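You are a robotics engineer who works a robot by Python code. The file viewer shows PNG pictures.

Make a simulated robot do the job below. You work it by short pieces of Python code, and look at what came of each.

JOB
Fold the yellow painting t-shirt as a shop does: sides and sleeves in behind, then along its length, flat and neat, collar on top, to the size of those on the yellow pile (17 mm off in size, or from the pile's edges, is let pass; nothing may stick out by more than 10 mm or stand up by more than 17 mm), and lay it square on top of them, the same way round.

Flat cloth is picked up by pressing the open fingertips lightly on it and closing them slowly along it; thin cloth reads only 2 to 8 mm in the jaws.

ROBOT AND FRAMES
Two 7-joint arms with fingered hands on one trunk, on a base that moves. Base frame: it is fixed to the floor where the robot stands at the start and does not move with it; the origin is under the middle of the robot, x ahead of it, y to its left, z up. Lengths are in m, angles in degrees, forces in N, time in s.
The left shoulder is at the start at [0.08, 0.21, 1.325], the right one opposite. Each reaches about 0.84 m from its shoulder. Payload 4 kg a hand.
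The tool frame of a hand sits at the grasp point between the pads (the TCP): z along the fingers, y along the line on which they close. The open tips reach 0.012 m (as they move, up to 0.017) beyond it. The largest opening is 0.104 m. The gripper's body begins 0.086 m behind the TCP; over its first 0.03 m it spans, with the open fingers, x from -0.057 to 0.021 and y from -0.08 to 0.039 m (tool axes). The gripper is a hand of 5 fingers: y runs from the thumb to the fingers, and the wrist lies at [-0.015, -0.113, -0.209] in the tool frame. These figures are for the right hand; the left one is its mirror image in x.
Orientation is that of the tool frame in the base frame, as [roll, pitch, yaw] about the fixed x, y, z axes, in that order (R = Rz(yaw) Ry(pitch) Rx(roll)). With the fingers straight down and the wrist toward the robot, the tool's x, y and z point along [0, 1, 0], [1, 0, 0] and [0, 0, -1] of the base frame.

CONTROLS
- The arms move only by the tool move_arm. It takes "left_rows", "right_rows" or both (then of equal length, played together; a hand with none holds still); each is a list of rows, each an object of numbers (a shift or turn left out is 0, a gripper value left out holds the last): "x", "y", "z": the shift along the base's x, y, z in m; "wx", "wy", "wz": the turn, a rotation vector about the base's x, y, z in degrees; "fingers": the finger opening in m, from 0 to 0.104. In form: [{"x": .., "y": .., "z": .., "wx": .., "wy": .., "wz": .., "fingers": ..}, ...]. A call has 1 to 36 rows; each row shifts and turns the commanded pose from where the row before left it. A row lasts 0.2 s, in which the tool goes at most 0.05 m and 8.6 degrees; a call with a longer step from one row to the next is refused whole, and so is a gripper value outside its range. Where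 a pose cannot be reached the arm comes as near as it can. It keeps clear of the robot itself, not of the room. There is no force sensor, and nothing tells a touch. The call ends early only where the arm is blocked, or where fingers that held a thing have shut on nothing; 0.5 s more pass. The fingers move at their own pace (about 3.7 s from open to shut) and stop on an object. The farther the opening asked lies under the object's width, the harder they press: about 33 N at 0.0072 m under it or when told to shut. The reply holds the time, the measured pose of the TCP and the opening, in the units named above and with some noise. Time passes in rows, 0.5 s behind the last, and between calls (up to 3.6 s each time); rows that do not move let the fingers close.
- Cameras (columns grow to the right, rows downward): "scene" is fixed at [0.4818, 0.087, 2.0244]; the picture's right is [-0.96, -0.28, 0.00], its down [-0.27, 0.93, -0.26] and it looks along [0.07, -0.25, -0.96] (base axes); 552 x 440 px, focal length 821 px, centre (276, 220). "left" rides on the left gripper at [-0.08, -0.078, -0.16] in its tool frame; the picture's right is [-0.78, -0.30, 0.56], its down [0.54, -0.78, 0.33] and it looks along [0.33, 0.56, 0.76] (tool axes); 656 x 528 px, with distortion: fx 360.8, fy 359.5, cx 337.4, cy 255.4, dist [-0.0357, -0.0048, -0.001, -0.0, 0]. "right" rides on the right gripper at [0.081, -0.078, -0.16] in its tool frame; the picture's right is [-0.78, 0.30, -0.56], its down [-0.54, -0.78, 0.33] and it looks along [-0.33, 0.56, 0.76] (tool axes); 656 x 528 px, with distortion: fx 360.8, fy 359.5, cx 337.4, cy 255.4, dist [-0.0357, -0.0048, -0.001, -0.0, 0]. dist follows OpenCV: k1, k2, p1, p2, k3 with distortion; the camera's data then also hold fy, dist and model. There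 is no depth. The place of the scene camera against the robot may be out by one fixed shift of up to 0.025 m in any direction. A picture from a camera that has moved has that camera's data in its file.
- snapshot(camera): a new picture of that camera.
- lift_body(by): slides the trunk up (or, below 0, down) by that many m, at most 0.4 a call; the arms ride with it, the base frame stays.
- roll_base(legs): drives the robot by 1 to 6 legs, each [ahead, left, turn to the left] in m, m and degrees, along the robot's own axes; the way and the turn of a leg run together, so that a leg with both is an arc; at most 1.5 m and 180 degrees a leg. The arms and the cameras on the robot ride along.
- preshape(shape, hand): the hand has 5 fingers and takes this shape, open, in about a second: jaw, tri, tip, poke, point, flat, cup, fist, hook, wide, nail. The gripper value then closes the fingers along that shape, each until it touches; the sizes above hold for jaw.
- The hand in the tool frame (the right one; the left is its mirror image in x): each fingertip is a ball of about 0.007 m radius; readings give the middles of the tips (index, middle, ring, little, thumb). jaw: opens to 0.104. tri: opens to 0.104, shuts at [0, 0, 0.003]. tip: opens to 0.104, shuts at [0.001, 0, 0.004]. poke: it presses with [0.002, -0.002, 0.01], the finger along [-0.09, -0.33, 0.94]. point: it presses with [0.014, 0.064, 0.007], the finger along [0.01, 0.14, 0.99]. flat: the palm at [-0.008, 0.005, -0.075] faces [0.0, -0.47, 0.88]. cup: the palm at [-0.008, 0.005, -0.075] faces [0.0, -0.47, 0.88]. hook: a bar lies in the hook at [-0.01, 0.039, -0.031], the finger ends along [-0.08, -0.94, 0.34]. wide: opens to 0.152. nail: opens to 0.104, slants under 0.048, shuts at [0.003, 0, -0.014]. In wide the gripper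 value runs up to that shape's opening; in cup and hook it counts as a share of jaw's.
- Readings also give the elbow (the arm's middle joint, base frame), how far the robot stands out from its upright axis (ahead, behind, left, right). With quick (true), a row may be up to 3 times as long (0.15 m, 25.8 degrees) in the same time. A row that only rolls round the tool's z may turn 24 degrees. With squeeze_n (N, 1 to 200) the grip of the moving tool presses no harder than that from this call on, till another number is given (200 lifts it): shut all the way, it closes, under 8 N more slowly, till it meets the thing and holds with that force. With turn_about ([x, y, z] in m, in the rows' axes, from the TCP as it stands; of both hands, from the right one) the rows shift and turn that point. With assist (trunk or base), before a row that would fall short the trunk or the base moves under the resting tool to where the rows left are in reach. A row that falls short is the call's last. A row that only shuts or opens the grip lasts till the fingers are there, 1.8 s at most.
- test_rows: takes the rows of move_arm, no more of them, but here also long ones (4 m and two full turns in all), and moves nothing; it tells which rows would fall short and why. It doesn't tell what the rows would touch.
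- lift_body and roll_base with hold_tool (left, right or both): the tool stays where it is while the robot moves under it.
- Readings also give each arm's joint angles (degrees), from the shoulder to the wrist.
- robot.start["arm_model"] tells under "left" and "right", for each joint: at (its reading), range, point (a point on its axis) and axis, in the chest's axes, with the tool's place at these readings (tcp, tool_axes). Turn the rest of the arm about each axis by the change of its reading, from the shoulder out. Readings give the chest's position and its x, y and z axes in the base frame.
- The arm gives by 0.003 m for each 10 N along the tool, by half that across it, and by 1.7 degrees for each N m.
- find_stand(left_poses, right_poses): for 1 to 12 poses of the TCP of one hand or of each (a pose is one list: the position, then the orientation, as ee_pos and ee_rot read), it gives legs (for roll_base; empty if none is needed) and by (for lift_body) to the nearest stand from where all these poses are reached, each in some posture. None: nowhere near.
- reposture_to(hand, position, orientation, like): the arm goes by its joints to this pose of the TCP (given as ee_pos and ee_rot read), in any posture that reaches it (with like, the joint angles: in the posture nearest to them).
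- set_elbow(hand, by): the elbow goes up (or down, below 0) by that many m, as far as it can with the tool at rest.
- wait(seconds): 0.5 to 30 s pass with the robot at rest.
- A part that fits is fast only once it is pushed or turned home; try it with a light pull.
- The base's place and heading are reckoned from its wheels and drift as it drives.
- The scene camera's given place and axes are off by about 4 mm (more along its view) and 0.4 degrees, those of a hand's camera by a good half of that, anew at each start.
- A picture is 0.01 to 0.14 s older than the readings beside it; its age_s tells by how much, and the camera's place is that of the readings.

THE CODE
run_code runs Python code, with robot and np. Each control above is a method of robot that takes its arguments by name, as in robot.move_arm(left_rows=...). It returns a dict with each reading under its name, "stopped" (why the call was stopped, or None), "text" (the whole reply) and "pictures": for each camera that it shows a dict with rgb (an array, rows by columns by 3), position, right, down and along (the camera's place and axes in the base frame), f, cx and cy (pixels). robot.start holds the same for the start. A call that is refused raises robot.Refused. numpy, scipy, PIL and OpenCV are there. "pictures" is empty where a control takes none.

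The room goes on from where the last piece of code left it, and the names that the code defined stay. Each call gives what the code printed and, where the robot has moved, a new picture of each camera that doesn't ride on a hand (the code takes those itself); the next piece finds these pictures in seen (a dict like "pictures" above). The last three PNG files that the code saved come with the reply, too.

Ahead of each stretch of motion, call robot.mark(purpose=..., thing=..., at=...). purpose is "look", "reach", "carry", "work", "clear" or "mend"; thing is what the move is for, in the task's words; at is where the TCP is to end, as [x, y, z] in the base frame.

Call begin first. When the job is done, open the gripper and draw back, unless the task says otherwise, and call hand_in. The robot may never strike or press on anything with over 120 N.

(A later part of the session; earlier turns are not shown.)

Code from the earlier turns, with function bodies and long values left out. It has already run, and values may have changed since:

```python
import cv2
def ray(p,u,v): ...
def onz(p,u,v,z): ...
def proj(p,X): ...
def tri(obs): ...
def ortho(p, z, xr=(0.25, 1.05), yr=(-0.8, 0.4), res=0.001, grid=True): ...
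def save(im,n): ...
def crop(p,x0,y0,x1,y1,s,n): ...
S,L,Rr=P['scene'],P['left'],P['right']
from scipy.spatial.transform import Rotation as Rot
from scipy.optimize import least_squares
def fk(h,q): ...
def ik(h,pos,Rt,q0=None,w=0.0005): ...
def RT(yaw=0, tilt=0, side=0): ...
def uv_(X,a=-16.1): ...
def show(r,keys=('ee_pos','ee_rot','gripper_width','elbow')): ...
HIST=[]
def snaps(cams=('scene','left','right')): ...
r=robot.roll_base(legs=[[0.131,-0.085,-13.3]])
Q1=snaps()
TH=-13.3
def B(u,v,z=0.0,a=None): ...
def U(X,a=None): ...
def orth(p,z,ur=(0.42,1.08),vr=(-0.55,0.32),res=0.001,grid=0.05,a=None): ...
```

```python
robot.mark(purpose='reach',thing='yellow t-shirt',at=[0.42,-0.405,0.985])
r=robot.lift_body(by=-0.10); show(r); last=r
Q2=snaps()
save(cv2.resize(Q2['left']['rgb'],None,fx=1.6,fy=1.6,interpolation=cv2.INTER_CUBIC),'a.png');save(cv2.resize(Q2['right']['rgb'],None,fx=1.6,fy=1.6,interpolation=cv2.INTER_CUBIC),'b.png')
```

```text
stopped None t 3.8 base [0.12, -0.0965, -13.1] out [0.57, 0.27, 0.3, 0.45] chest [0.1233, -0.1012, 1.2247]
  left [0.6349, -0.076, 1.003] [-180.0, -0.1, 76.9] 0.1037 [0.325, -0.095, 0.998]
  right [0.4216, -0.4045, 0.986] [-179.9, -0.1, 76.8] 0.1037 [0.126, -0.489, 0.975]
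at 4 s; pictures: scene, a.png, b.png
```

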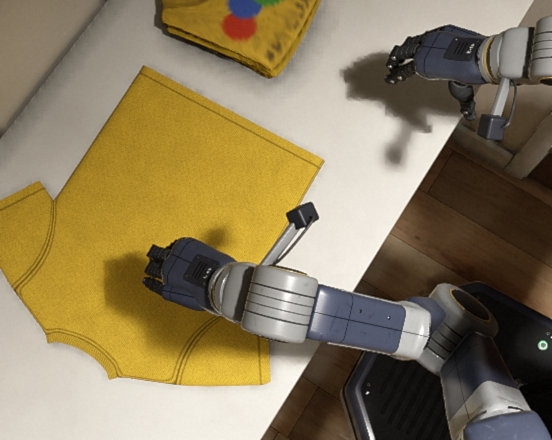

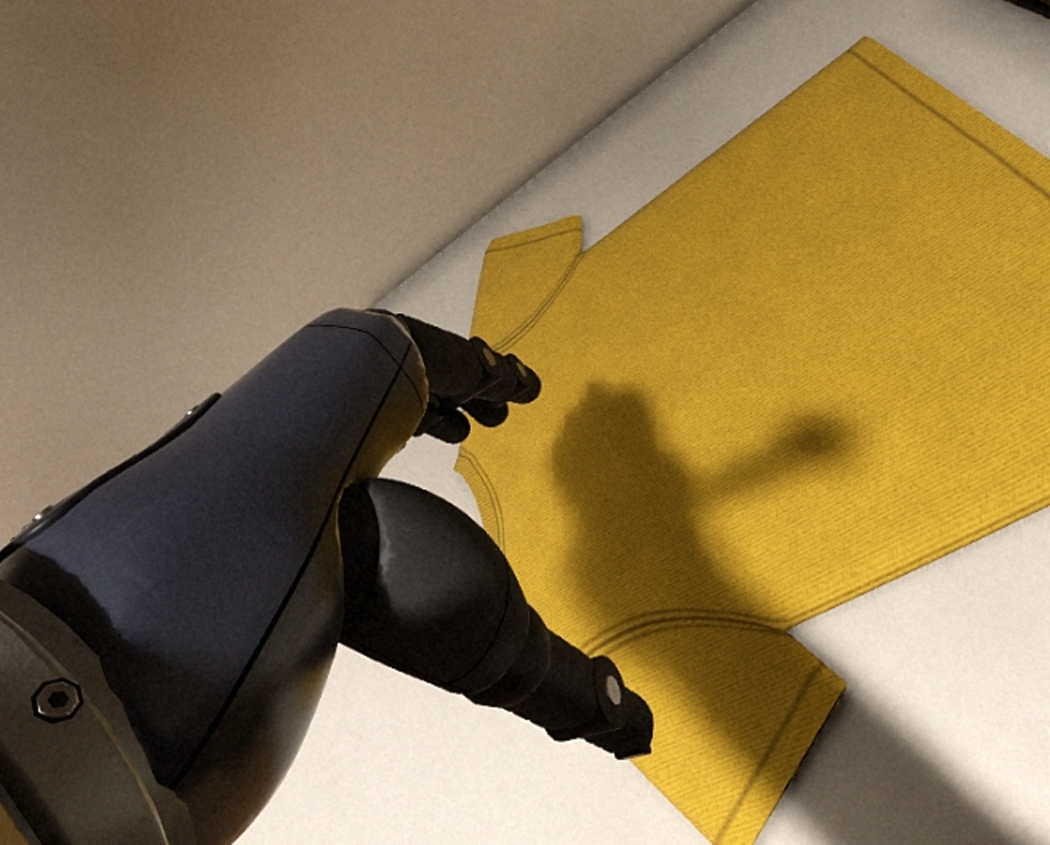

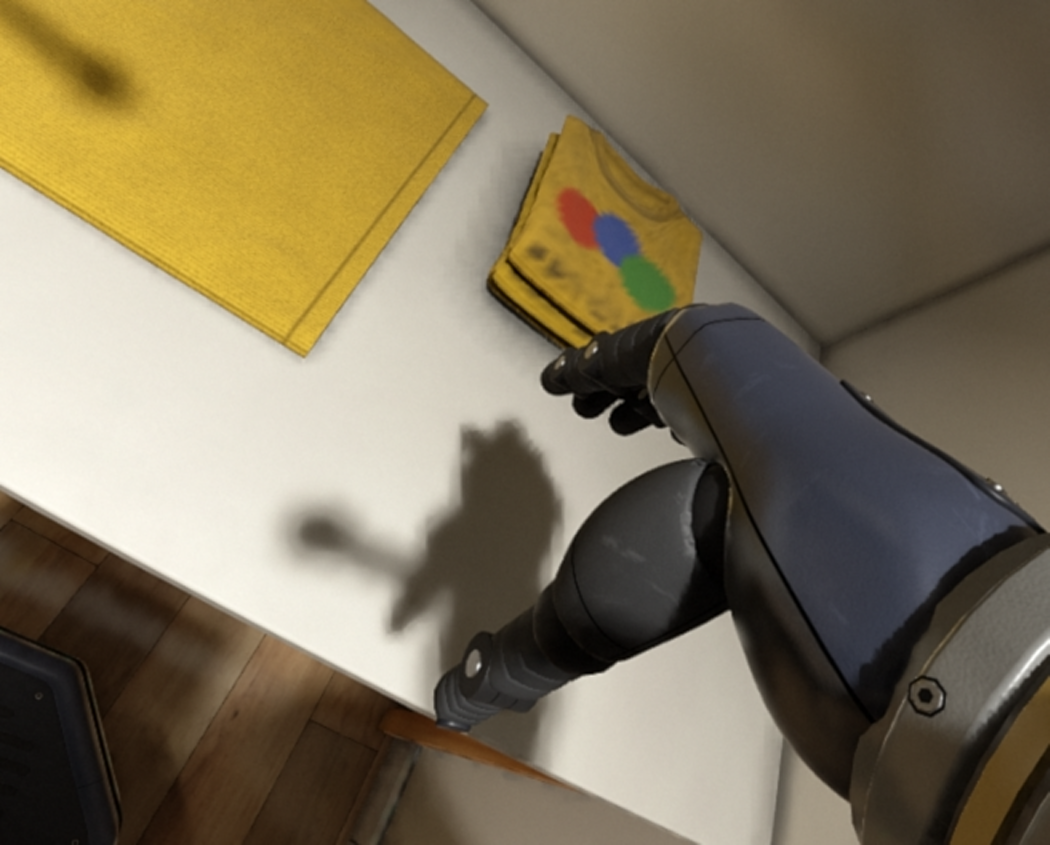

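```python
from scipy.spatial import cKDTree
from scipy import ndimage as ndi
def yel(rgb):
    f=cv2.GaussianBlur(rgb.astype(np.float32),(0,0),0.7)
    return ((f[...,0]+f[...,1])/2-f[...,2])/(f.max(-1)+8)
def outline(p,thr=0.36,pick=None):
    y=yel(p['rgb']); f=p['rgb'].astype(float)
    m=(y>thr)&(f[...,1]>0.62*f[...,0])&(f[...,0]>45)
    m=ndi.binary_opening(ndi.binary_fill_holes(ndi.binary_closing(m,iterations=1)),iterations=1)
    lab,n=ndi.label(m)
    k=np.argmax(ndi.sum(m,lab,range(1,n+1)))+1 if pick is None else lab[pick[1],pick[0]]
    mm=(lab==k).astype(np.uint8)
    c=max(cv2.findContours(mm,cv2.RETR_EXTERNAL,cv2.CHAIN_APPROX_NONE)[0],key=len)[:,0,:].astype(float)
    cs=ndi.gaussian_filter1d(c,2,axis=0,mode='wrap'); t=np.roll(cs,-1,0)-np.roll(cs,1,0); t/=np.linalg.norm(t,axis=1)[:,None]+1e-9
    nrm=np.stack([-t[:,1],t[:,0]],1)
    if ndi.map_coordinates(mm.astype(float),(cs+3*nrm)[:,::-1].T,order=1).mean()>0.5: nrm=-nrm
    ss=np.arange(-4,4.01,0.25); out=[]
    Bc=f[...,2]; H,W=mm.shape
    for q,nn in zip(cs,nrm):
        if not(6<q[0]<W-6 and 6<q[1]<H-6): continue
        pp=(q+ss[:,None]*nn)[:,::-1].T
        b=ndi.map_coordinates(Bc,pp,order=1); rr=ndi.map_coordinates(f[...,0],pp,order=1)
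        if b[-3:].mean()<0.7*rr[-3:].mean() or b[-3:].mean()<60 or b[-3:].mean()<b[:3].mean()+30: continue
        ch=rr-b; mid=(ch[:4].mean()+ch[-4:].mean())/2; i=np.where((ch[:-1]>=mid)&(ch[1:]<mid))[0]
        if len(i)==0: continue
        i=i[np.argmin(abs(ss[i]))]; s=ss[i]+0.25*(ch[i]-mid)/(ch[i]-ch[i+1]); out.append(q+s*nn)
    return np.array(out)
def norm_xy(p,uv):
    if p.get('dist') is not None:
        K=np.array([[p['f'],0,p['cx']],[0,p.get('fy',p['f']),p['cy']],[0,0,1.]])
        return cv2.undistortPoints(np.array(uv,float).reshape(-1,1,2),K,np.array(p['dist'],float))[:,0]
    return (np.array(uv,float)-[p['cx'],p['cy']])/p['f']
def adj(p,cam6,odo=(0,0,0),piv=(0.12,-0.1)):
    Rm=np.stack([p['right'],p['down'],p['along']],1); u_,_,vt=np.linalg.svd(Rm); Rm=u_@vt
    pos=p['position']+Rm@cam6[:3]; Rm=Rm@Rot.from_rotvec(cam6[3:6]).as_matrix()
    Rz=Rot.from_euler('z',odo[2]).as_matrix(); pv=np.array([piv[0],piv[1],0])
    pos=Rz@(pos-pv)+pv+[odo[0],odo[1],0]; Rm=Rz@Rm
    q=dict(p); q.update(position=pos,right=Rm[:,0],down=Rm[:,1],along=Rm[:,2]); return q
def plane(p,xy,z):
    d=xy[:,:1]*p['right']+xy[:,1:]*p['down']+p['along']; return p['position']+d*((z-p['position'][2])/d[:,2:3])
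views=[('scene',S,0),('left',L,1),('right',Rr,1),('left',Q1['left'],0),('right',Q1['right'],0),('left',Q2['left'],0),('right',Q2['right'],0)]
OL=[norm_xy(p,outline(p)) for c,p,o in views]
print([len(o) for o in OL])
ci={'scene':0,'left':1,'right':2}
def cams(x):
    return [adj(adj(p,x[4+6*ci[c]:10+6*ci[c]],x[1:4] if o else (0,0,0)),x[22+6*i:28+6*i]) for i,(c,p,o) in enumerate(views)]
sig=np.r_[1,0.005,0.005,0.008,[0.015]*3,[0.005]*3,([0.002]*3+[0.003]*3)*2,[1e-5]*6,([0.0005]*3+[0.001]*3)*6]
x=np.zeros(len(sig)); x[0]=0.81
for it,gate in enumerate((0.02,0.01,0.005,0.003,0.003)):
    W=[plane(p,o,x[0])[:,:2] for p,o in zip(cams(x),OL)]; prs=[]
    for j in range(7):
        T=cKDTree(W[j]); tg=np.roll(W[j],-3,0)-np.roll(W[j],3,0); ln=np.linalg.norm(tg,axis=1); nr=np.stack([-tg[:,1],tg[:,0]],1)/ln[:,None]
        for i in range(7):
            if i==j: continue
            ii=np.arange(0,len(W[i]),6); d,k=T.query(W[i][ii]); 
            along=abs(((W[i][ii]-W[j][k])*tg[k]).sum(1)/ln[k]); ok=(d<gate)&(ln[k]<0.025)&(along<0.002)
            prs.append((i,j,ii[ok],k[ok],nr[k[ok]]))
    def res(x):
        W=[plane(p,o,x[0])[:,:2] for p,o in zip(cams(x),OL)]
        e=np.concatenate([((W[i][a]-W[j][b])*n).sum(1) for i,j,a,b,n in prs])
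        pr=x/sig; pr[0]=0
        return np.r_[e/0.004,pr]
    rr=least_squares(res,x,x_scale=np.r_[0.01,sig[1:]]); x=rr.x
    print(x[:22].round(4),np.std(rr.fun[:-len(x)])*0.004)
print('sd z',np.sqrt(np.linalg.inv(rr.jac.T@rr.jac)[0,0]))
CAL={c:x[4+6*ci[c]:10+6*ci[c]].copy() for c in ci}; ZS=x[0]; xfit=x.copy()
import matplotlib; matplotlib.use('Agg'); import matplotlib.pyplot as plt
plt.figure(figsize=(11,11))
WU=[U(plane(p,o,x[0]).T) for p,o in zip(cams(x),OL)]
for w in WU: plt.plot(w[1],w[0],'.',ms=1.5)
plt.gca().invert_xaxis();plt.axis('equal');plt.xticks(np.arange(-0.24,0.28,0.02),rotation=90);plt.yticks(np.arange(0.48,1.04,0.02));plt.grid();plt.tight_layout();plt.savefig('a.png')
```

```text
[895, 568, 739, 829, 440, 751, 411]
[ 8.069e-01  6.000e-04 -1.500e-03  1.800e-03 -6.600e-03 -1.000e-03
  1.200e-02 -5.300e-03 -3.800e-03 -8.000e-04  1.000e-03 -1.300e-03
  4.300e-03  2.300e-03  1.300e-03 -7.000e-04  1.000e-03  1.400e-03
 -4.600e-03  5.000e-04  1.700e-03 -3.200e-03] 0.0009523497102554783
[ 8.055e-01  2.000e-04 -1.000e-03  2.100e-03 -7.700e-03  1.000e-04
  8.600e-03 -4.800e-03 -3.600e-03 -1.100e-03  6.000e-04 -1.500e-03
  4.400e-03  2.300e-03  1.000e-03 -6.000e-04  1.000e-03  1.800e-03
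 -4.400e-03  8.000e-04  2.100e-03 -3.100e-03] 0.0005061833630569735
[ 8.055e-01  2.000e-04 -1.000e-03  2.100e-03 -7.700e-03  0.000e+00
  8.600e-03 -4.800e-03 -3.500e-03 -1.100e-03  6.000e-04 -1.500e-03
  4.400e-03  2.400e-03  1.100e-03 -6.000e-04  1.000e-03  1.800e-03
 -4.400e-03  8.000e-04  2.100e-03 -3.100e-03] 0.0005054062899542478
[ 8.056e-01  2.000e-04 -9.000e-04  2.000e-03 -8.400e-03  4.000e-04
  8.500e-03 -4.400e-03 -3.000e-03 -1.400e-03  6.000e-04 -1.500e-03
  4.300e-03  2.500e-03  1.000e-03 -6.000e-04  1.000e-03  1.800e-03
 -4.400e-03  9.000e-04  2.200e-03 -3.000e-03] 0.0004797067945798195
[ 8.056e-01  2.000e-04 -9.000e-04  2.000e-03 -8.700e-03  6.000e-04
  8.500e-03 -4.300e-03 -2.800e-03 -1.500e-03  6.000e-04 -1.500e-03
  4.300e-03  2.500e-03  9.000e-04 -6.000e-04  1.000e-03  1.800e-03
 -4.400e-03  1.000e-03  2.200e-03 -3.000e-03] 0.00047318878328846885
sd z 0.002782811345764435
Traceback (most recent call last):
  File "code10", line 68, in <module>
    import matplotlib; matplotlib.use('Agg'); import matplotlib.pyplot as plt
    ^^^^^^^^^^^^^^^^^
ModuleNotFoundError: No module named 'matplotlib'
at 4 s; pictures: none, as the robot has not moved
```

```python
def cal(c,p): return adj(p,CAL[c])
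CV=cams(xfit)
a=orth(CV[0],ZS,(0.48,1.04),(-0.26,0.28),0.0005,0.02); b=orth(CV[2],ZS,(0.48,1.04),(-0.26,0.28),0.0005,0.02)
mk=(orth(CV[0],ZS,(0.48,1.04),(-0.26,0.28),0.0005,0).sum(-1)<30); mk=ndi.binary_dilation(mk,iterations=4); a[mk]=b[mk]; save(a,'a.png')
def blob(p,ch,box):
    f=p['rgb'].astype(float); x0,y0,x1,y1=box; g=f[y0:y1,x0:x1]
    m=(g[...,0]>2.2*g[...,1])&(g[...,0]>80)
    yy,xx=np.nonzero(m); return xx.mean()+x0,yy.mean()+y0
obs=[(CV[0],)+blob(S,0,(210,0,270,50)),(CV[4],)+blob(Q1['right'],0,(300,140,350,200)),(CV[6],)+blob(Q2['right'],0,(340,100,390,170))]
X,e=tri(obs); print('red',U(X),e)
X,e=tri([(CV[0],130+700/5-.4,268/5-.4),(CV[4],255+243/6-.4,100+570/6-.4),(CV[6],540/1.6,253/1.6)]); print('dent',U(X),e)
X,e=tri([(CV[0],130+170/5-.4,95/5-.4),(CV[4],255+388/6-.4,100+92/6-.4),(CV[6],568/1.6,118/1.6),(CV[3],556+312/8,175/8)]); print('far left',U(X),e)
X,e=tri([(CV[0],130+195/5-.4,148/5-.4),(CV[4],255+337/6-.4,100+140/6-.4),(CV[6],551/1.6,135/1.6),(CV[3],556+340/8,305/8)]); print('far left low',U(X),e)
zt=tri(obs)[0][2]
save(np.hstack([orth(p,zt,(0.68,0.98),(-0.48,-0.23),0.0005,0.02) for p in (CV[4],CV[6],CV[0])]),'c.png')
```

```text
red [ 0.81556893 -0.31189401  0.85997754] [0.0003, 0.0002, 0.0002]
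dent [ 0.75027219 -0.29511337  0.86140153] [0.0009, 0.0021, 0.0014]
far left [ 0.9273145  -0.26712501  0.85300487] [0.0023, 0.0004, 0.0001, 0.0021]
far left low [ 0.91831331 -0.26385274  0.83469538] [0.0011, 0.0013, 0.0006, 0.0015]
at 4 s; pictures: a.png, c.png
```

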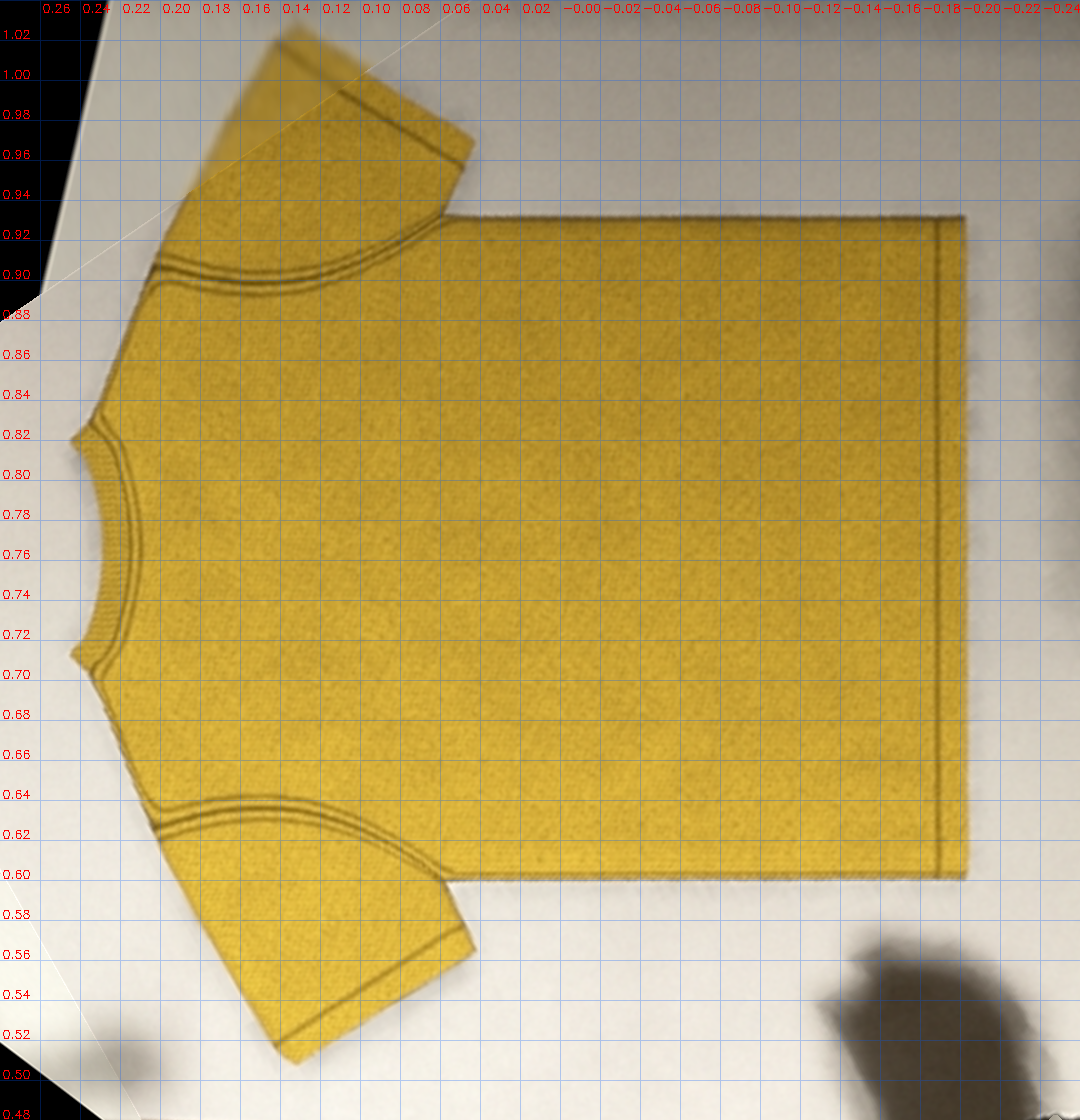

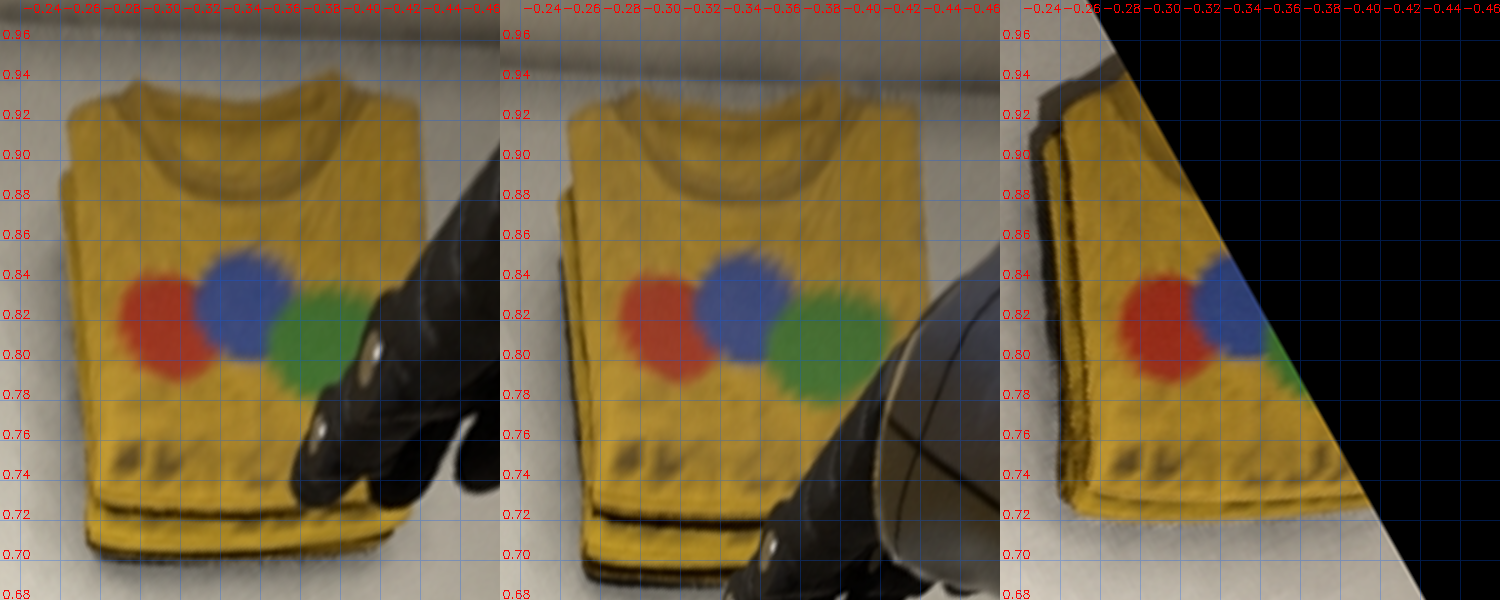

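```python
HS=('left','right')
def meas(r,h): return np.array(r[h+'_ee_pos'],float),Rot.from_euler('xyz',r[h+'_ee_rot'],degrees=True)
CMD={}
def sync(r,hs=HS):
    for h in hs: CMD[h]=meas(r,h)
def ORI(yaw=0,tilt=0,side=0): return Rot.from_matrix(RT(TH+yaw,tilt,side))
def mkrows(h,poses):
    p,R_=CMD[h]; rows=[]
    for q in poses:
        d=q[0]-p; w=(q[1]*R_.inv()).as_rotvec(degrees=True)
        row=dict(x=float(d[0]),y=float(d[1]),z=float(d[2]),wx=float(w[0]),wy=float(w[1]),wz=float(w[2]))
        if len(q)>2 and q[2] is not None: row['fingers']=float(q[2])
        rows.append(row); p,R_=q[0],q[1]
    return rows
def ease(n): 
    t=np.arange(1,n+1)/n; return 0.5*t+0.5*(1-np.cos(np.pi*t))/2
def line(h,pos,ori,n,f=None,start=None,bow=(0,0,0)):
    p,R_=CMD[h] if start is None else start[:2]
    ori=R_ if ori is None else ori
    w=(ori*R_.inv()).as_rotvec()
    return [(p+(pos-p)*t+np.array(bow)*4*t*(1-t),Rot.from_rotvec(w*t)*R_,f) for t in ease(n)]
TIPS=[]
def go(left=None,right=None,test=False,quiet=False,**kw):
    global last
    a={}
    if left: a['left_rows']=mkrows('left',left)
    if right: a['right_rows']=mkrows('right',right)
    if test:
        t=robot.test_rows(**a); print(t['text']); return t
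    r=robot.move_arm(**a,**kw); last=r
    for h,ps in(('left',left),('right',right)):
        if ps: CMD[h]=ps[-1][:2]
    if not quiet: rep(r)
    return r
def tipsw(r,h):
    p,R_=meas(r,h); return p+R_.apply(np.array(r[h+'_fingertips']))
def rep(r):
    print('stopped',r.get('stopped'),'t',r['time_s'],'out',r['stands out'],'chest z',r['chest position'][2])
    for h in HS:
        p,R_=meas(r,h); TIPS.append((h,r[h+'_gripper_width'],r[h+'_fingertips']))
        print(' ',h,'uvz',U(p).round(4),'err mm',(U(p-CMD[h][0])*1000).round(1),'rot err',(R_*CMD[h][1].inv()).as_rotvec(degrees=True).round(1),'w',r[h+'_gripper_width'],'elb',U(r[h+'_elbow']).round(2))
        print('     tips',r[h+'_fingertips'],'low',(tipsw(r,h)[:,2]-0.007).round(4))
sync(last)
l=line('left',B(0.546,0.122,0.87),ORI(),9,0.06); rr_=line('right',B(0.626,-0.182,0.87),ORI(),9,0.06)
go(l,rr_,test=True)
robot.mark(purpose='reach',thing='near sleeve and near hem corner of the t-shirt',at=B(0.546,0.122,0.815).tolist())
r=go(l,rr_); print(r['text'][-600:])
Q3=snaps()
save(Q3['left']['rgb'],'a.png');save(Q3['right']['rgb'],'b.png')
```

```text
every row is in reach
left fingertips at the last pose, as now bent (base frame): [[0.614, -0.025, 0.866], [0.619, -0.009, 0.865], [0.624, 0.008, 0.869], [0.624, 0.023, 0.888], [0.501, 0.008, 0.867]]
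right fingertips at the last pose, as now bent (base frame): [[0.625, -0.328, 0.867], [0.622, -0.345, 0.866], [0.618, -0.361, 0.87], [0.613, -0.375, 0.889], [0.51, -0.307, 0.868]]
stopped None t 6.5 out [0.55, 0.27, 0.35, 0.41] chest z 1.2246
  left uvz [0.5456 0.1232 0.8689] err mm [-0.4  1.2 -1.1] rot err [0.1 0.1 0.1] w 0.0593 elb [0.18 0.22 0.94]
     tips [[-0.0062, 0.0368, 0.0042], [0.0102, 0.0365, 0.0024], [0.0269, 0.0378, -0.0002], [0.0417, 0.0362, -0.0118], [-0.0004, -0.0379, 0.0027]] low [0.8576 0.8595 0.8621 0.8737 0.8593]
  right uvz [ 0.6261 -0.1811  0.8695] err mm [ 0.1  0.9 -0.5] rot err [0.1 0.1 0.1] w 0.0593 elb [ 0.32 -0.4   0.97]
     tips [[0.0056, 0.0364, 0.0039], [-0.0109, 0.0375, 0.0049], [-0.0273, 0.0381, -0.0004], [-0.0411, 0.0357, -0.0112], [-0.0005, -0.0385, 0.0029]] low [0.8585 0.8575 0.8628 0.8736 0.8597]
0.0039], [-0.0109, 0.0375, 0.0049], [-0.0273, 0.0381, -0.0004], [-0.0411, 0.0357, -0.0112], [-0.0005, -0.0385, 0.0029]]
right_joint angles: [43.9, 32.5, -79.0, 104.8, 8.2, -81.2, 42.8]
right_elbow: [0.22, -0.465, 0.97]
left joints allow a turn about the tool's z of: [70.0, -210.0]
right joints allow a turn about the tool's z of: [60.0, -210.0]
trunk travel left (down, up): [-0.6, 0.24]
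robot x, y, heading: [0.12, -0.0965, -13.1]
stands out: [0.55, 0.27, 0.35, 0.41]
chest position: [0.1235, -0.1, 1.2246]
chest axes: [[0.9736, -0.2283, -0.0018], [0.2283, 0.9736, -0.0001], [0.0018, -0.0003, 1.0]]
at 7 s; pictures: scene, a.png, b.png
```

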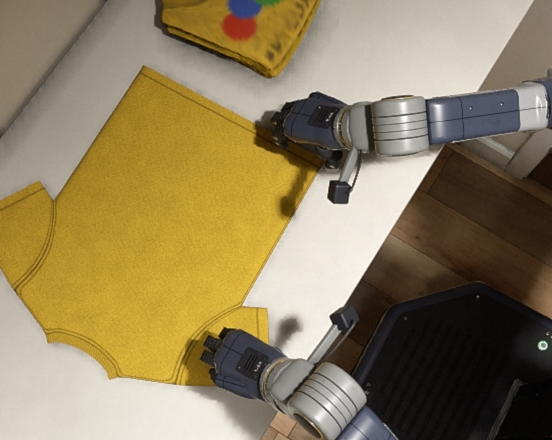

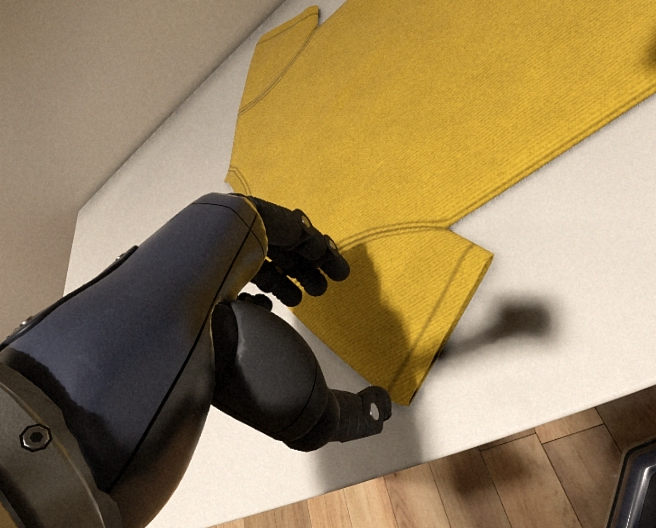

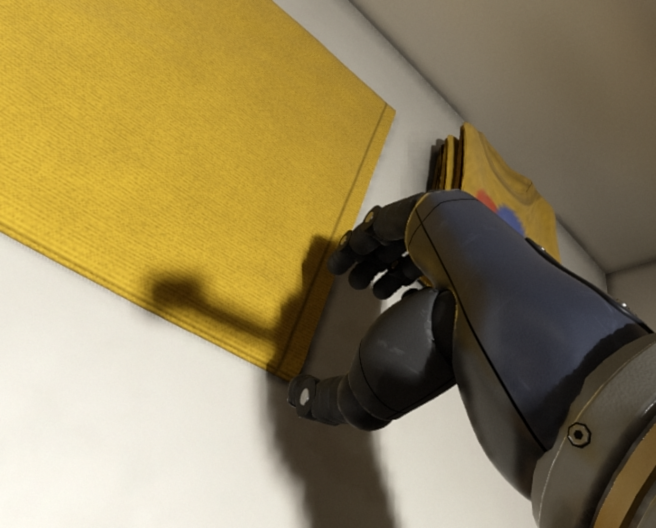

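```python
def refit(views,x0):
    OL=[norm_xy(p,outline(p)) for c,p,o in views]; n=len(views)
    def cams(x): return [adj(adj(p,x[4+6*ci[c]:10+6*ci[c]],x[1:4] if o else (0,0,0)),x[22+6*i:28+6*i]) for i,(c,p,o) in enumerate(views)]
    sig=np.r_[1,0.005,0.005,0.008,[0.015]*3,[0.005]*3,([0.002]*3+[0.003]*3)*2,[1e-5]*6,([0.0005]*3+[0.001]*3)*(n-1)]
    x=np.zeros(len(sig)); x[:22]=x0[:22]
    for it,gate in enumerate((0.005,0.003,0.003)):
        W=[plane(p,o,x[0])[:,:2] for p,o in zip(cams(x),OL)]; prs=[]
        for j in range(n):
            T=cKDTree(W[j]); tg=np.roll(W[j],-3,0)-np.roll(W[j],3,0); ln=np.linalg.norm(tg,axis=1)+1e-9; nr=np.stack([-tg[:,1],tg[:,0]],1)/ln[:,None]
            for i in range(n):
                if i==j: continue
                ii=np.arange(0,len(W[i]),6); d,k=T.query(W[i][ii])
                along=abs(((W[i][ii]-W[j][k])*tg[k]).sum(1)/ln[k]); ok=(d<gate)&(ln[k]<0.025)&(along<0.002)
                prs.append((i,j,ii[ok],k[ok],nr[k[ok]]))
        def res(x):
            W=[plane(p,o,x[0])[:,:2] for p,o in zip(cams(x),OL)]
            e=np.concatenate([((W[i][a]-W[j][b])*nn).sum(1) for i,j,a,b,nn in prs]); pr=x/sig; pr[0]=0
            return np.r_[e/0.004,pr]
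        rr=least_squares(res,x,x_scale=np.r_[0.01,sig[1:]]); x=rr.x
    print(x[:22].round(4),np.std(rr.fun[:-len(x)])*0.004,'sd z',np.sqrt(np.linalg.inv(rr.jac.T@rr.jac)[0,0]))
    return x,cams(x)
views2=views+[('left',Q3['left'],0),('right',Q3['right'],0)]
xfit,CV=refit(views2,xfit); CAL={c:xfit[4+6*ci[c]:10+6*ci[c]].copy() for c in ci}; ZS=xfit[0]
save(np.hstack([orth(CV[7],ZS,(0.46,0.7),(0.0,0.24),0.0004,0.02),orth(CV[8],ZS,(0.5,0.74),(-0.26,-0.02),0.0004,0.02)]),'a.png')
crop(Q3['right'],400,100,580,280,5,'b.png')
crop(Q3['left'],300,200,540,460,4,'c.png')
```

```text
[ 8.041e-01 -0.000e+00 -1.000e-04  9.000e-04 -9.000e-03  2.400e-03
  7.200e-03 -2.800e-03 -2.400e-03 -1.000e-03  1.000e-04 -1.900e-03
  4.600e-03  9.000e-04  2.200e-03 -7.000e-04  9.000e-04  2.500e-03
 -4.400e-03  3.000e-04  2.700e-03 -3.500e-03] 0.0005077237413144253 sd z 0.0016619374568364238
at 7 s; pictures: a.png, b.png, c.png
```

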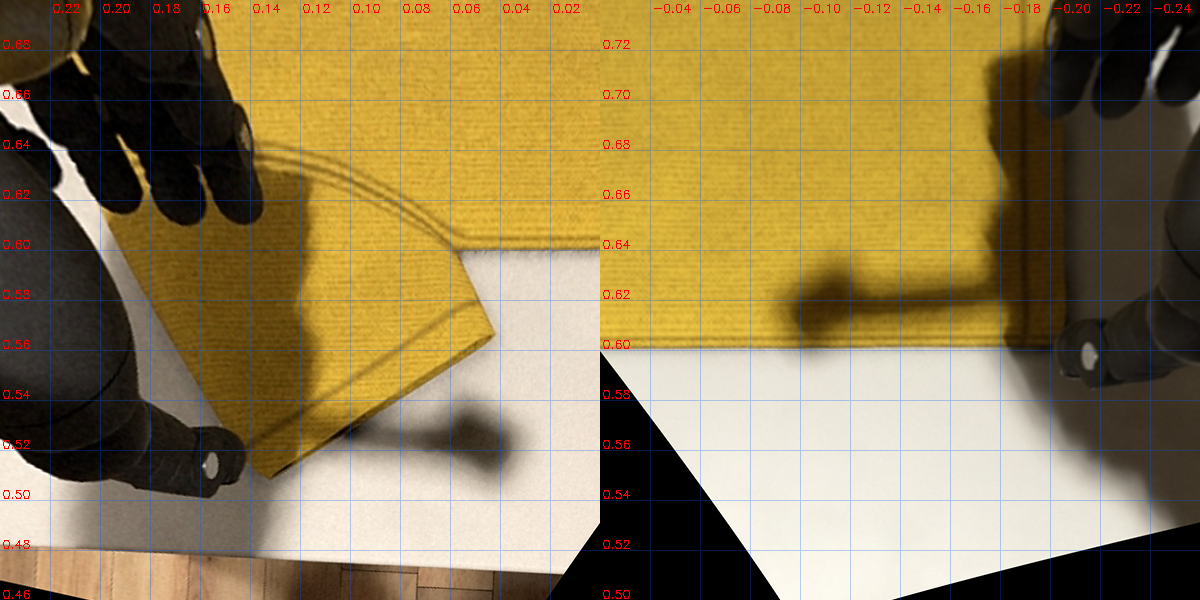

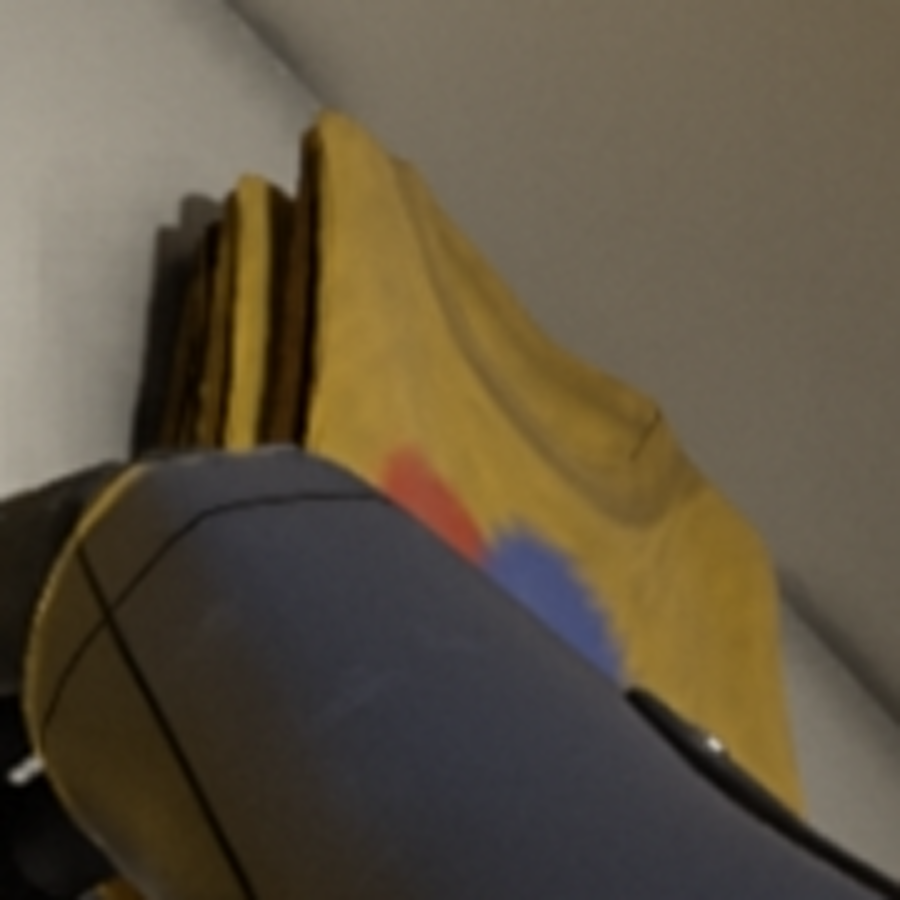

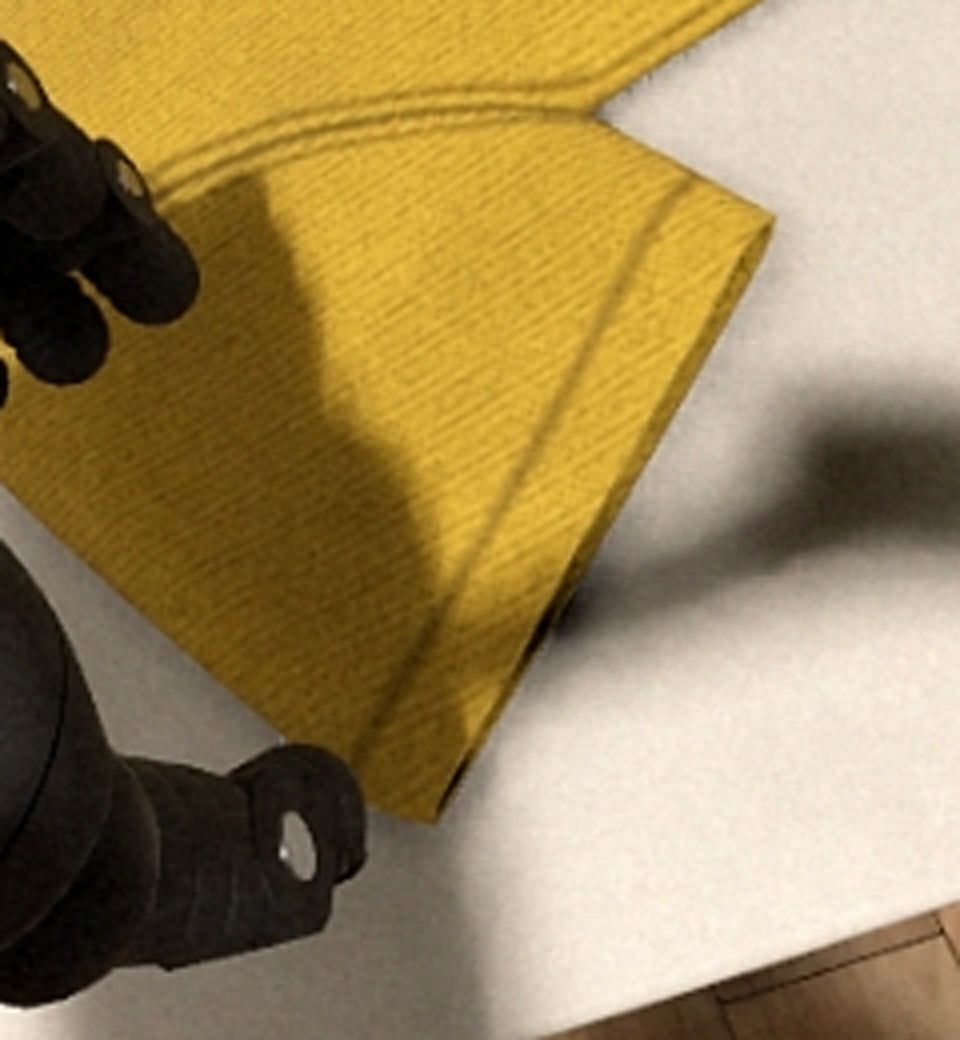

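```python
l=line('left',B(0.544,0.122,0.817),None,5,0.038); rr_=line('right',B(0.630,-0.181,0.817),None,5,0.038)
r=go(l,rr_)
l=line('left',B(0.544,0.122,0.8135),None,2); rr_=line('right',B(0.630,-0.181,0.8135),None,2)
r=go(l,rr_)
Q=snaps(('left','right'))
def both(Q,n='a.png',box=(230,170,500,440),s=2.6):
    x0,y0,x1,y1=box
    a=Q['left']['rgb'][y0:y1,x0:x1]; b=Q['right']['rgb'][y0:y1,675-x1:675-x0]
    im=cv2.resize(np.hstack([a,b]),None,fx=s,fy=s,interpolation=cv2.INTER_CUBIC)
    save((255*(im/255.)**0.75).astype(np.uint8),n)
both(Q)
```

```text
stopped None t 8.0 out [0.55, 0.27, 0.39, 0.4] chest z 1.2243
  left uvz [0.5428 0.1235 0.8158] err mm [-1.2  1.5 -1.2] rot err [0.1 0.1 0.1] w 0.0367 elb [0.16 0.25 0.95]
     tips [[-0.0064, 0.0243, 0.004], [0.0109, 0.0256, 0.0036], [0.0264, 0.0274, -0.0001], [0.0433, 0.0293, -0.0121], [-0.0001, -0.0258, 0.0032]] low [0.8047 0.8052 0.8089 0.8209 0.8056]
  right uvz [ 0.6288 -0.1801  0.817 ] err mm [-1.2  0.9  0. ] rot err [0.  0.1 0.1] w 0.0364 elb [ 0.3  -0.39  0.96]
     tips [[0.0055, 0.0248, 0.0041], [-0.011, 0.0264, 0.0039], [-0.0267, 0.0266, 0.0006], [-0.0421, 0.0294, -0.0123], [0.0003, -0.0266, 0.0037]] low [0.8059 0.8061 0.8094 0.8222 0.8063]
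stopped None t 8.8 out [0.55, 0.27, 0.39, 0.4] chest z 1.2244
  left uvz [0.5429 0.1232 0.8139] err mm [-1.1  1.2  0.4] rot err [-0.  -0.   0.1] w 0.0372 elb [0.16 0.25 0.95]
     tips [[-0.0061, 0.0266, 0.0039], [0.0109, 0.0256, 0.0036], [0.0264, 0.0274, -0.0001], [0.0433, 0.0293, -0.0121], [0.0005, -0.0273, 0.0032]] low [0.803  0.8033 0.807  0.819  0.8037]
  right uvz [ 0.6289 -0.1802  0.8139] err mm [-1.1  0.8  0.4] rot err [0.  0.1 0.1] w 0.0369 elb [ 0.3  -0.39  0.96]
     tips [[0.0057, 0.026, 0.0042], [-0.011, 0.0264, 0.0039], [-0.0267, 0.0266, 0.0006], [-0.0421, 0.0294, -0.0123], [0.0003, -0.0266, 0.0037]] low [0.8027 0.803  0.8063 0.8191 0.8032]
at 9 s; pictures: scene, a.png
```

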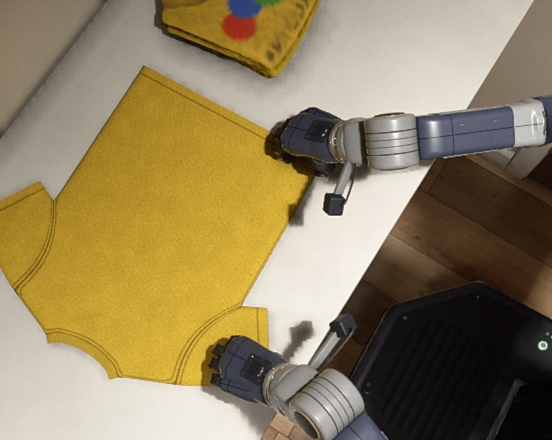

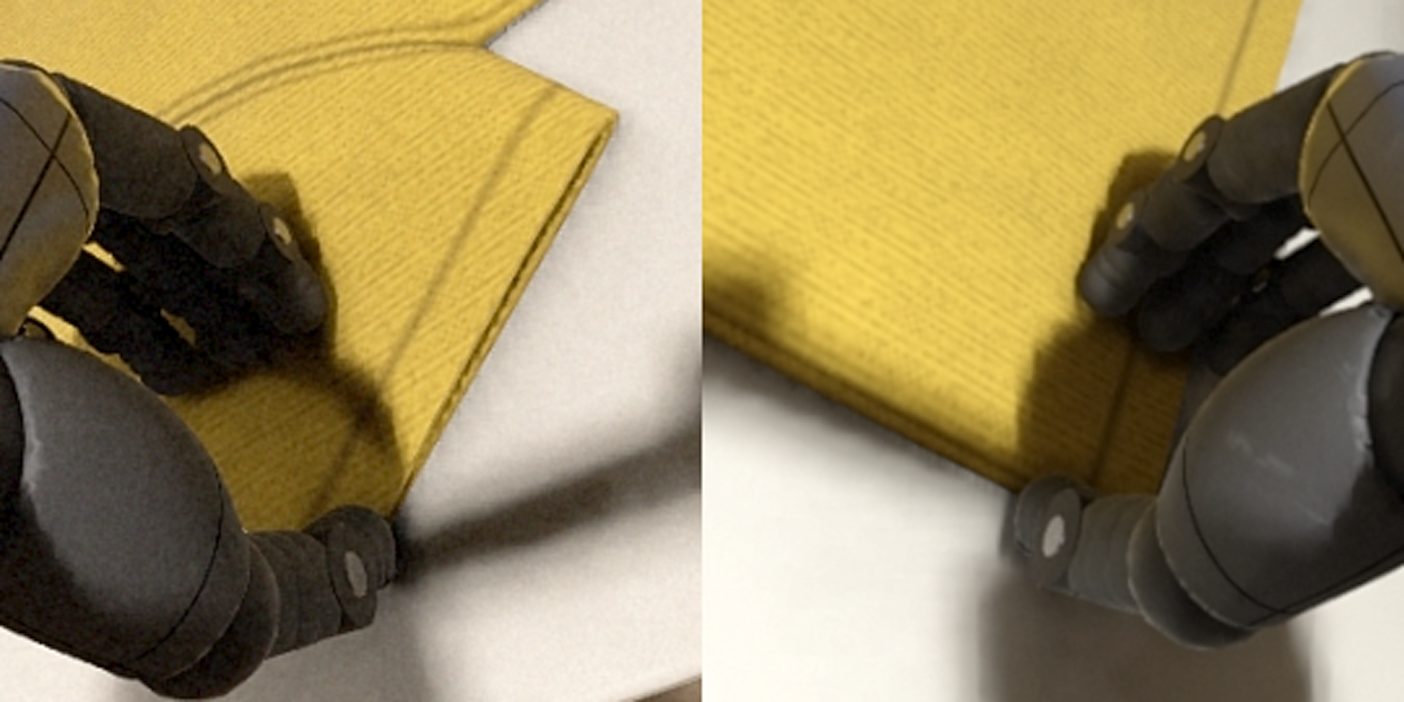

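```python
l=line('left',B(0.544,0.122,0.8115),None,1); rr_=line('right',B(0.630,-0.181,0.8115),None,1)
r=go(l,rr_)
Q=snaps(('left','right')); both(Q)
```

```text
stopped None t 9.5 out [0.55, 0.27, 0.39, 0.4] chest z 1.2245
  left uvz [0.5432 0.123  0.8134] err mm [-0.8  1.   1.9] rot err [ 0.1 -0.2  0.1] w 0.039 elb [0.16 0.25 0.95]
     tips [[-0.0059, 0.0249, 0.004], [0.0109, 0.0256, 0.0036], [0.0264, 0.0274, -0.0001], [0.0433, 0.0293, -0.0121], [0.0, -0.027, 0.0033]] low [0.8025 0.8029 0.8066 0.8187 0.803 ]
  right uvz [ 0.6295 -0.1802  0.8131] err mm [-0.5  0.8  1.6] rot err [ 0.1 -0.1  0.1] w 0.0377 elb [ 0.3  -0.39  0.96]
     tips [[0.0055, 0.026, 0.0046], [-0.011, 0.0264, 0.0039], [-0.0267, 0.0266, 0.0006], [-0.0421, 0.0294, -0.0123], [0.0008, -0.0269, 0.0037]] low [0.8016 0.8022 0.8055 0.8184 0.8024]
at 9 s; pictures: scene, a.png
```

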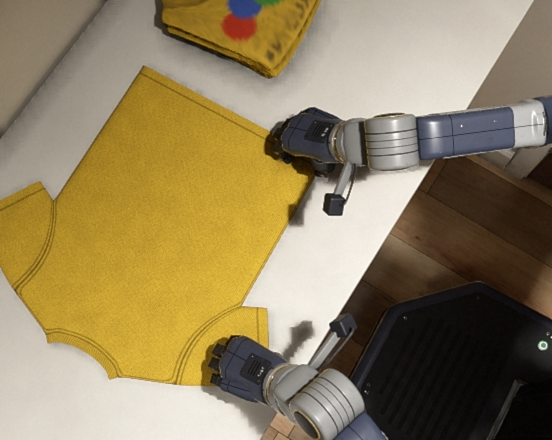

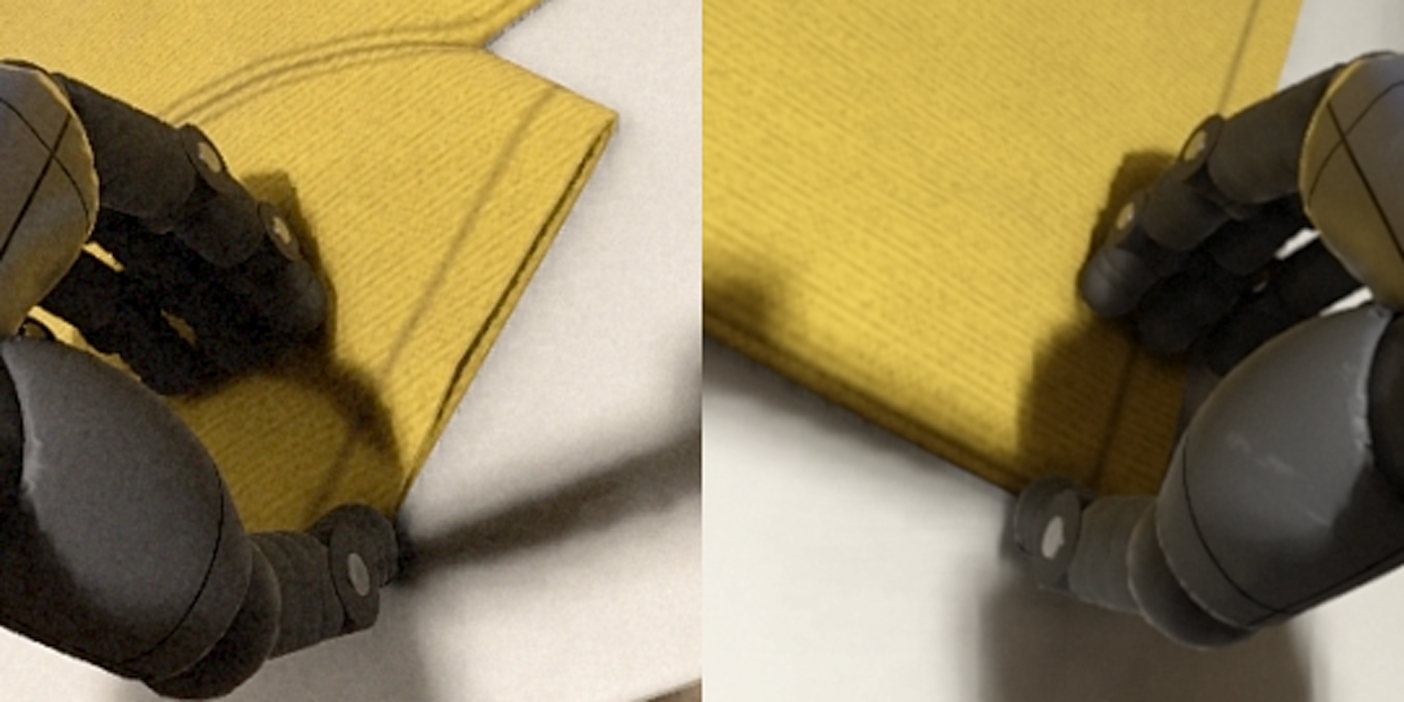

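```python
def pinch(h,w0,shift,n_hold=3,step=0.005):
    p,R_=CMD[h]; ws=list(np.arange(w0-step,0.0125,-step)); n=len(ws)+3
    fs=ws+[0.0]*(3+n_hold); d=R_.apply([0,1,0]); d[2]=0; d/=np.linalg.norm(d)
    return [(p+d*shift*min(1,(i+1)/n),R_,f) for i,f in enumerate(fs)]
robot.mark(purpose='work',thing='near side and sleeve of the t-shirt',at=B(0.80,0.122,0.83).tolist())
r=go(pinch('left',0.038,0.014),pinch('right',0.038,0.014))
Q=snaps(('left','right')); both(Q)
```

```text
stopped stopped in row 11 (right hand): the held thing left the tool; the commanded pose is now the measured one t 12.4 out [0.55, 0.27, 0.37, 0.4] chest z 1.2242
  left uvz [0.5579 0.1234 0.8144] err mm [-0.1  1.4  2.9] rot err [-0.1 -0.4  0.1] w 0.0029 elb [0.17 0.24 0.94]
     tips [[-0.005, 0.0147, 0.0053], [0.0115, 0.0008, 0.0005], [0.0272, 0.0028, 0.0013], [0.0428, 0.0057, -0.012], [-0.0049, 0.0035, -0.0027]] low [0.8022 0.8069 0.8061 0.8194 0.8101]
  right uvz [ 0.6442 -0.1798  0.8139] err mm [0.2 1.2 2.4] rot err [ 0.   0.1 -0. ] w 0.0 elb [ 0.31 -0.39  0.96]
     tips [[0.0073, 0.0029, 0.0042], [-0.0115, 0.0012, 0.004], [-0.0269, -0.0001, 0.0002], [-0.0433, 0.0008, -0.0122], [-0.0004, 0.0152, -0.0047]] low [0.8027 0.8029 0.8067 0.8191 0.8116]
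at 12 s; pictures: scene, a.png
```

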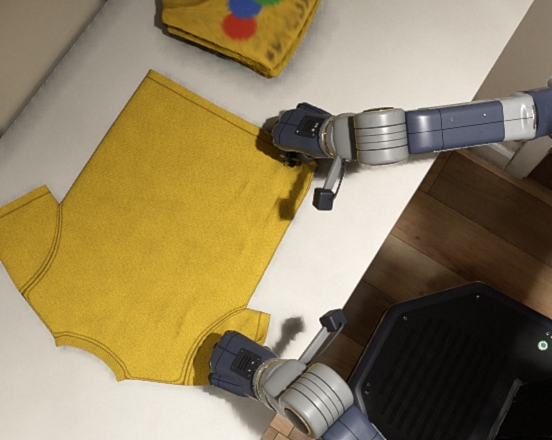

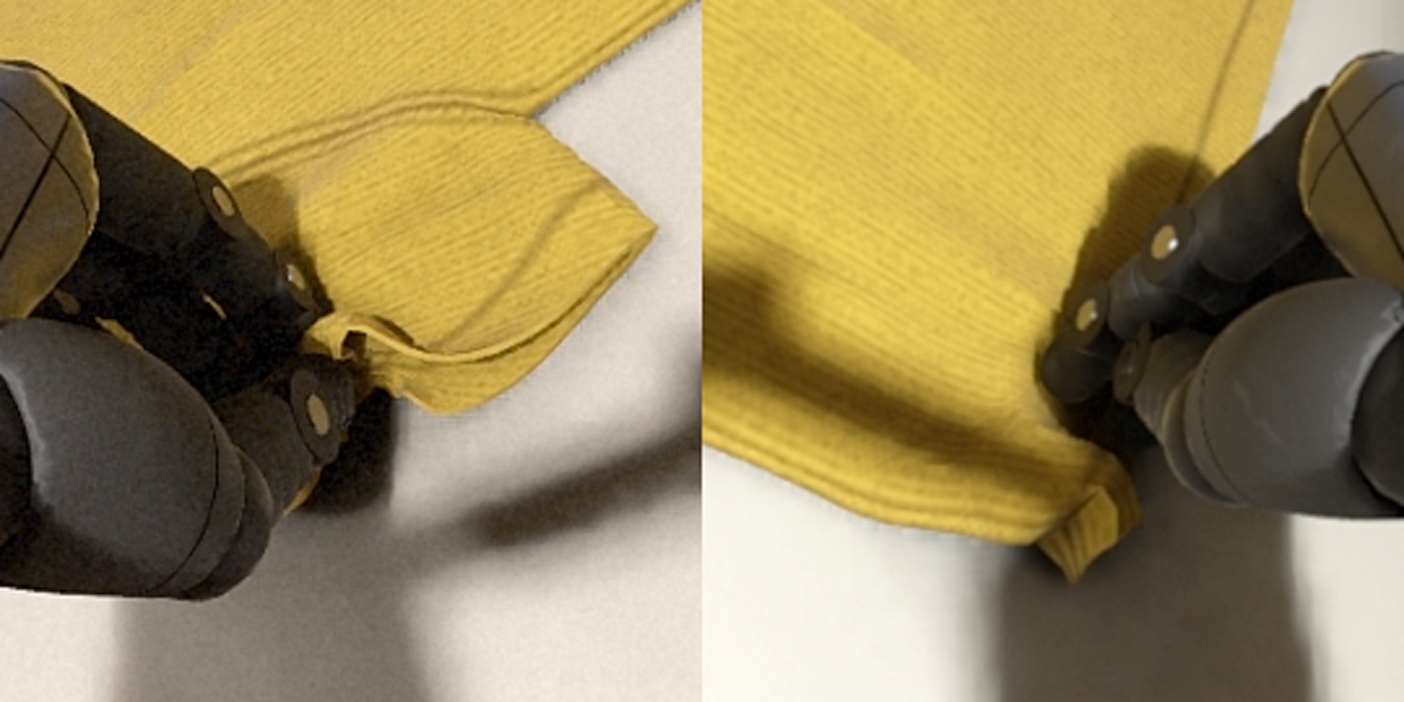

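```python
print(last['text'])
Q=snaps()
def gam(im,g=0.6): return (255*(im/255.)**g).astype(np.uint8)
save(gam(cv2.resize(Q['left']['rgb'][220:420,270:490],None,fx=5,fy=5,interpolation=cv2.INTER_CUBIC)),'a.png')
save(gam(cv2.resize(Q['right']['rgb'][240:440,200:420],None,fx=5,fy=5,interpolation=cv2.INTER_CUBIC)),'b.png')
save(orth(cal('scene',Q['scene']),ZS,(0.46,1.04),(-0.3,0.3),0.0006,0.02),'c.png')
```

```text
time_s: 12.4
left_ee_pos: [0.5713, -0.0082, 0.8144]
left_ee_rot: [179.6, 0.0, 76.8]
left_gripper_width: 0.0029
left_shape: jaw
left_fingertips: [[-0.005, 0.0147, 0.0053], [0.0115, 0.0008, 0.0005], [0.0272, 0.0028, 0.0013], [0.0428, 0.0057, -0.012], [-0.0049, 0.0035, -0.0027]]
left_joint angles: [-70.9, -19.2, 56.6, 112.9, 3.6, -66.2, 20.6]
left_elbow: [0.219, 0.193, 0.945]
right_ee_pos: [0.5856, -0.3232, 0.8139]
right_ee_rot: [-179.9, 0.0, 76.7]
right_gripper_width: 0.0
right_shape: jaw
right_fingertips: [[0.0073, 0.0029, 0.0042], [-0.0115, 0.0012, 0.004], [-0.0269, -0.0001, 0.0002], [-0.0433, 0.0008, -0.0122], [-0.0004, 0.0152, -0.0047]]
right_joint angles: [44.0, 29.9, -81.2, 94.7, 5.2, -70.5, 43.3]
right_elbow: [0.214, -0.456, 0.963]
left joints allow a turn about the tool's z of: [70.0, -210.0]
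right joints allow a turn about the tool's z of: [90.0, -200.0]
trunk travel left (down, up): [-0.6, 0.24]
robot x, y, heading: [0.12, -0.0965, -13.1]
stands out: [0.55, 0.27, 0.37, 0.4]
chest position: [0.1232, -0.1001, 1.2242]
chest axes: [[0.9736, -0.2284, -0.0016], [0.2284, 0.9736, 0.0], [0.0016, -0.0004, 1.0]]
stopped in row 11 (right hand): the held thing left the tool; the commanded pose is now the measured one
at 15 s; pictures: a.png, b.png, c.png
```

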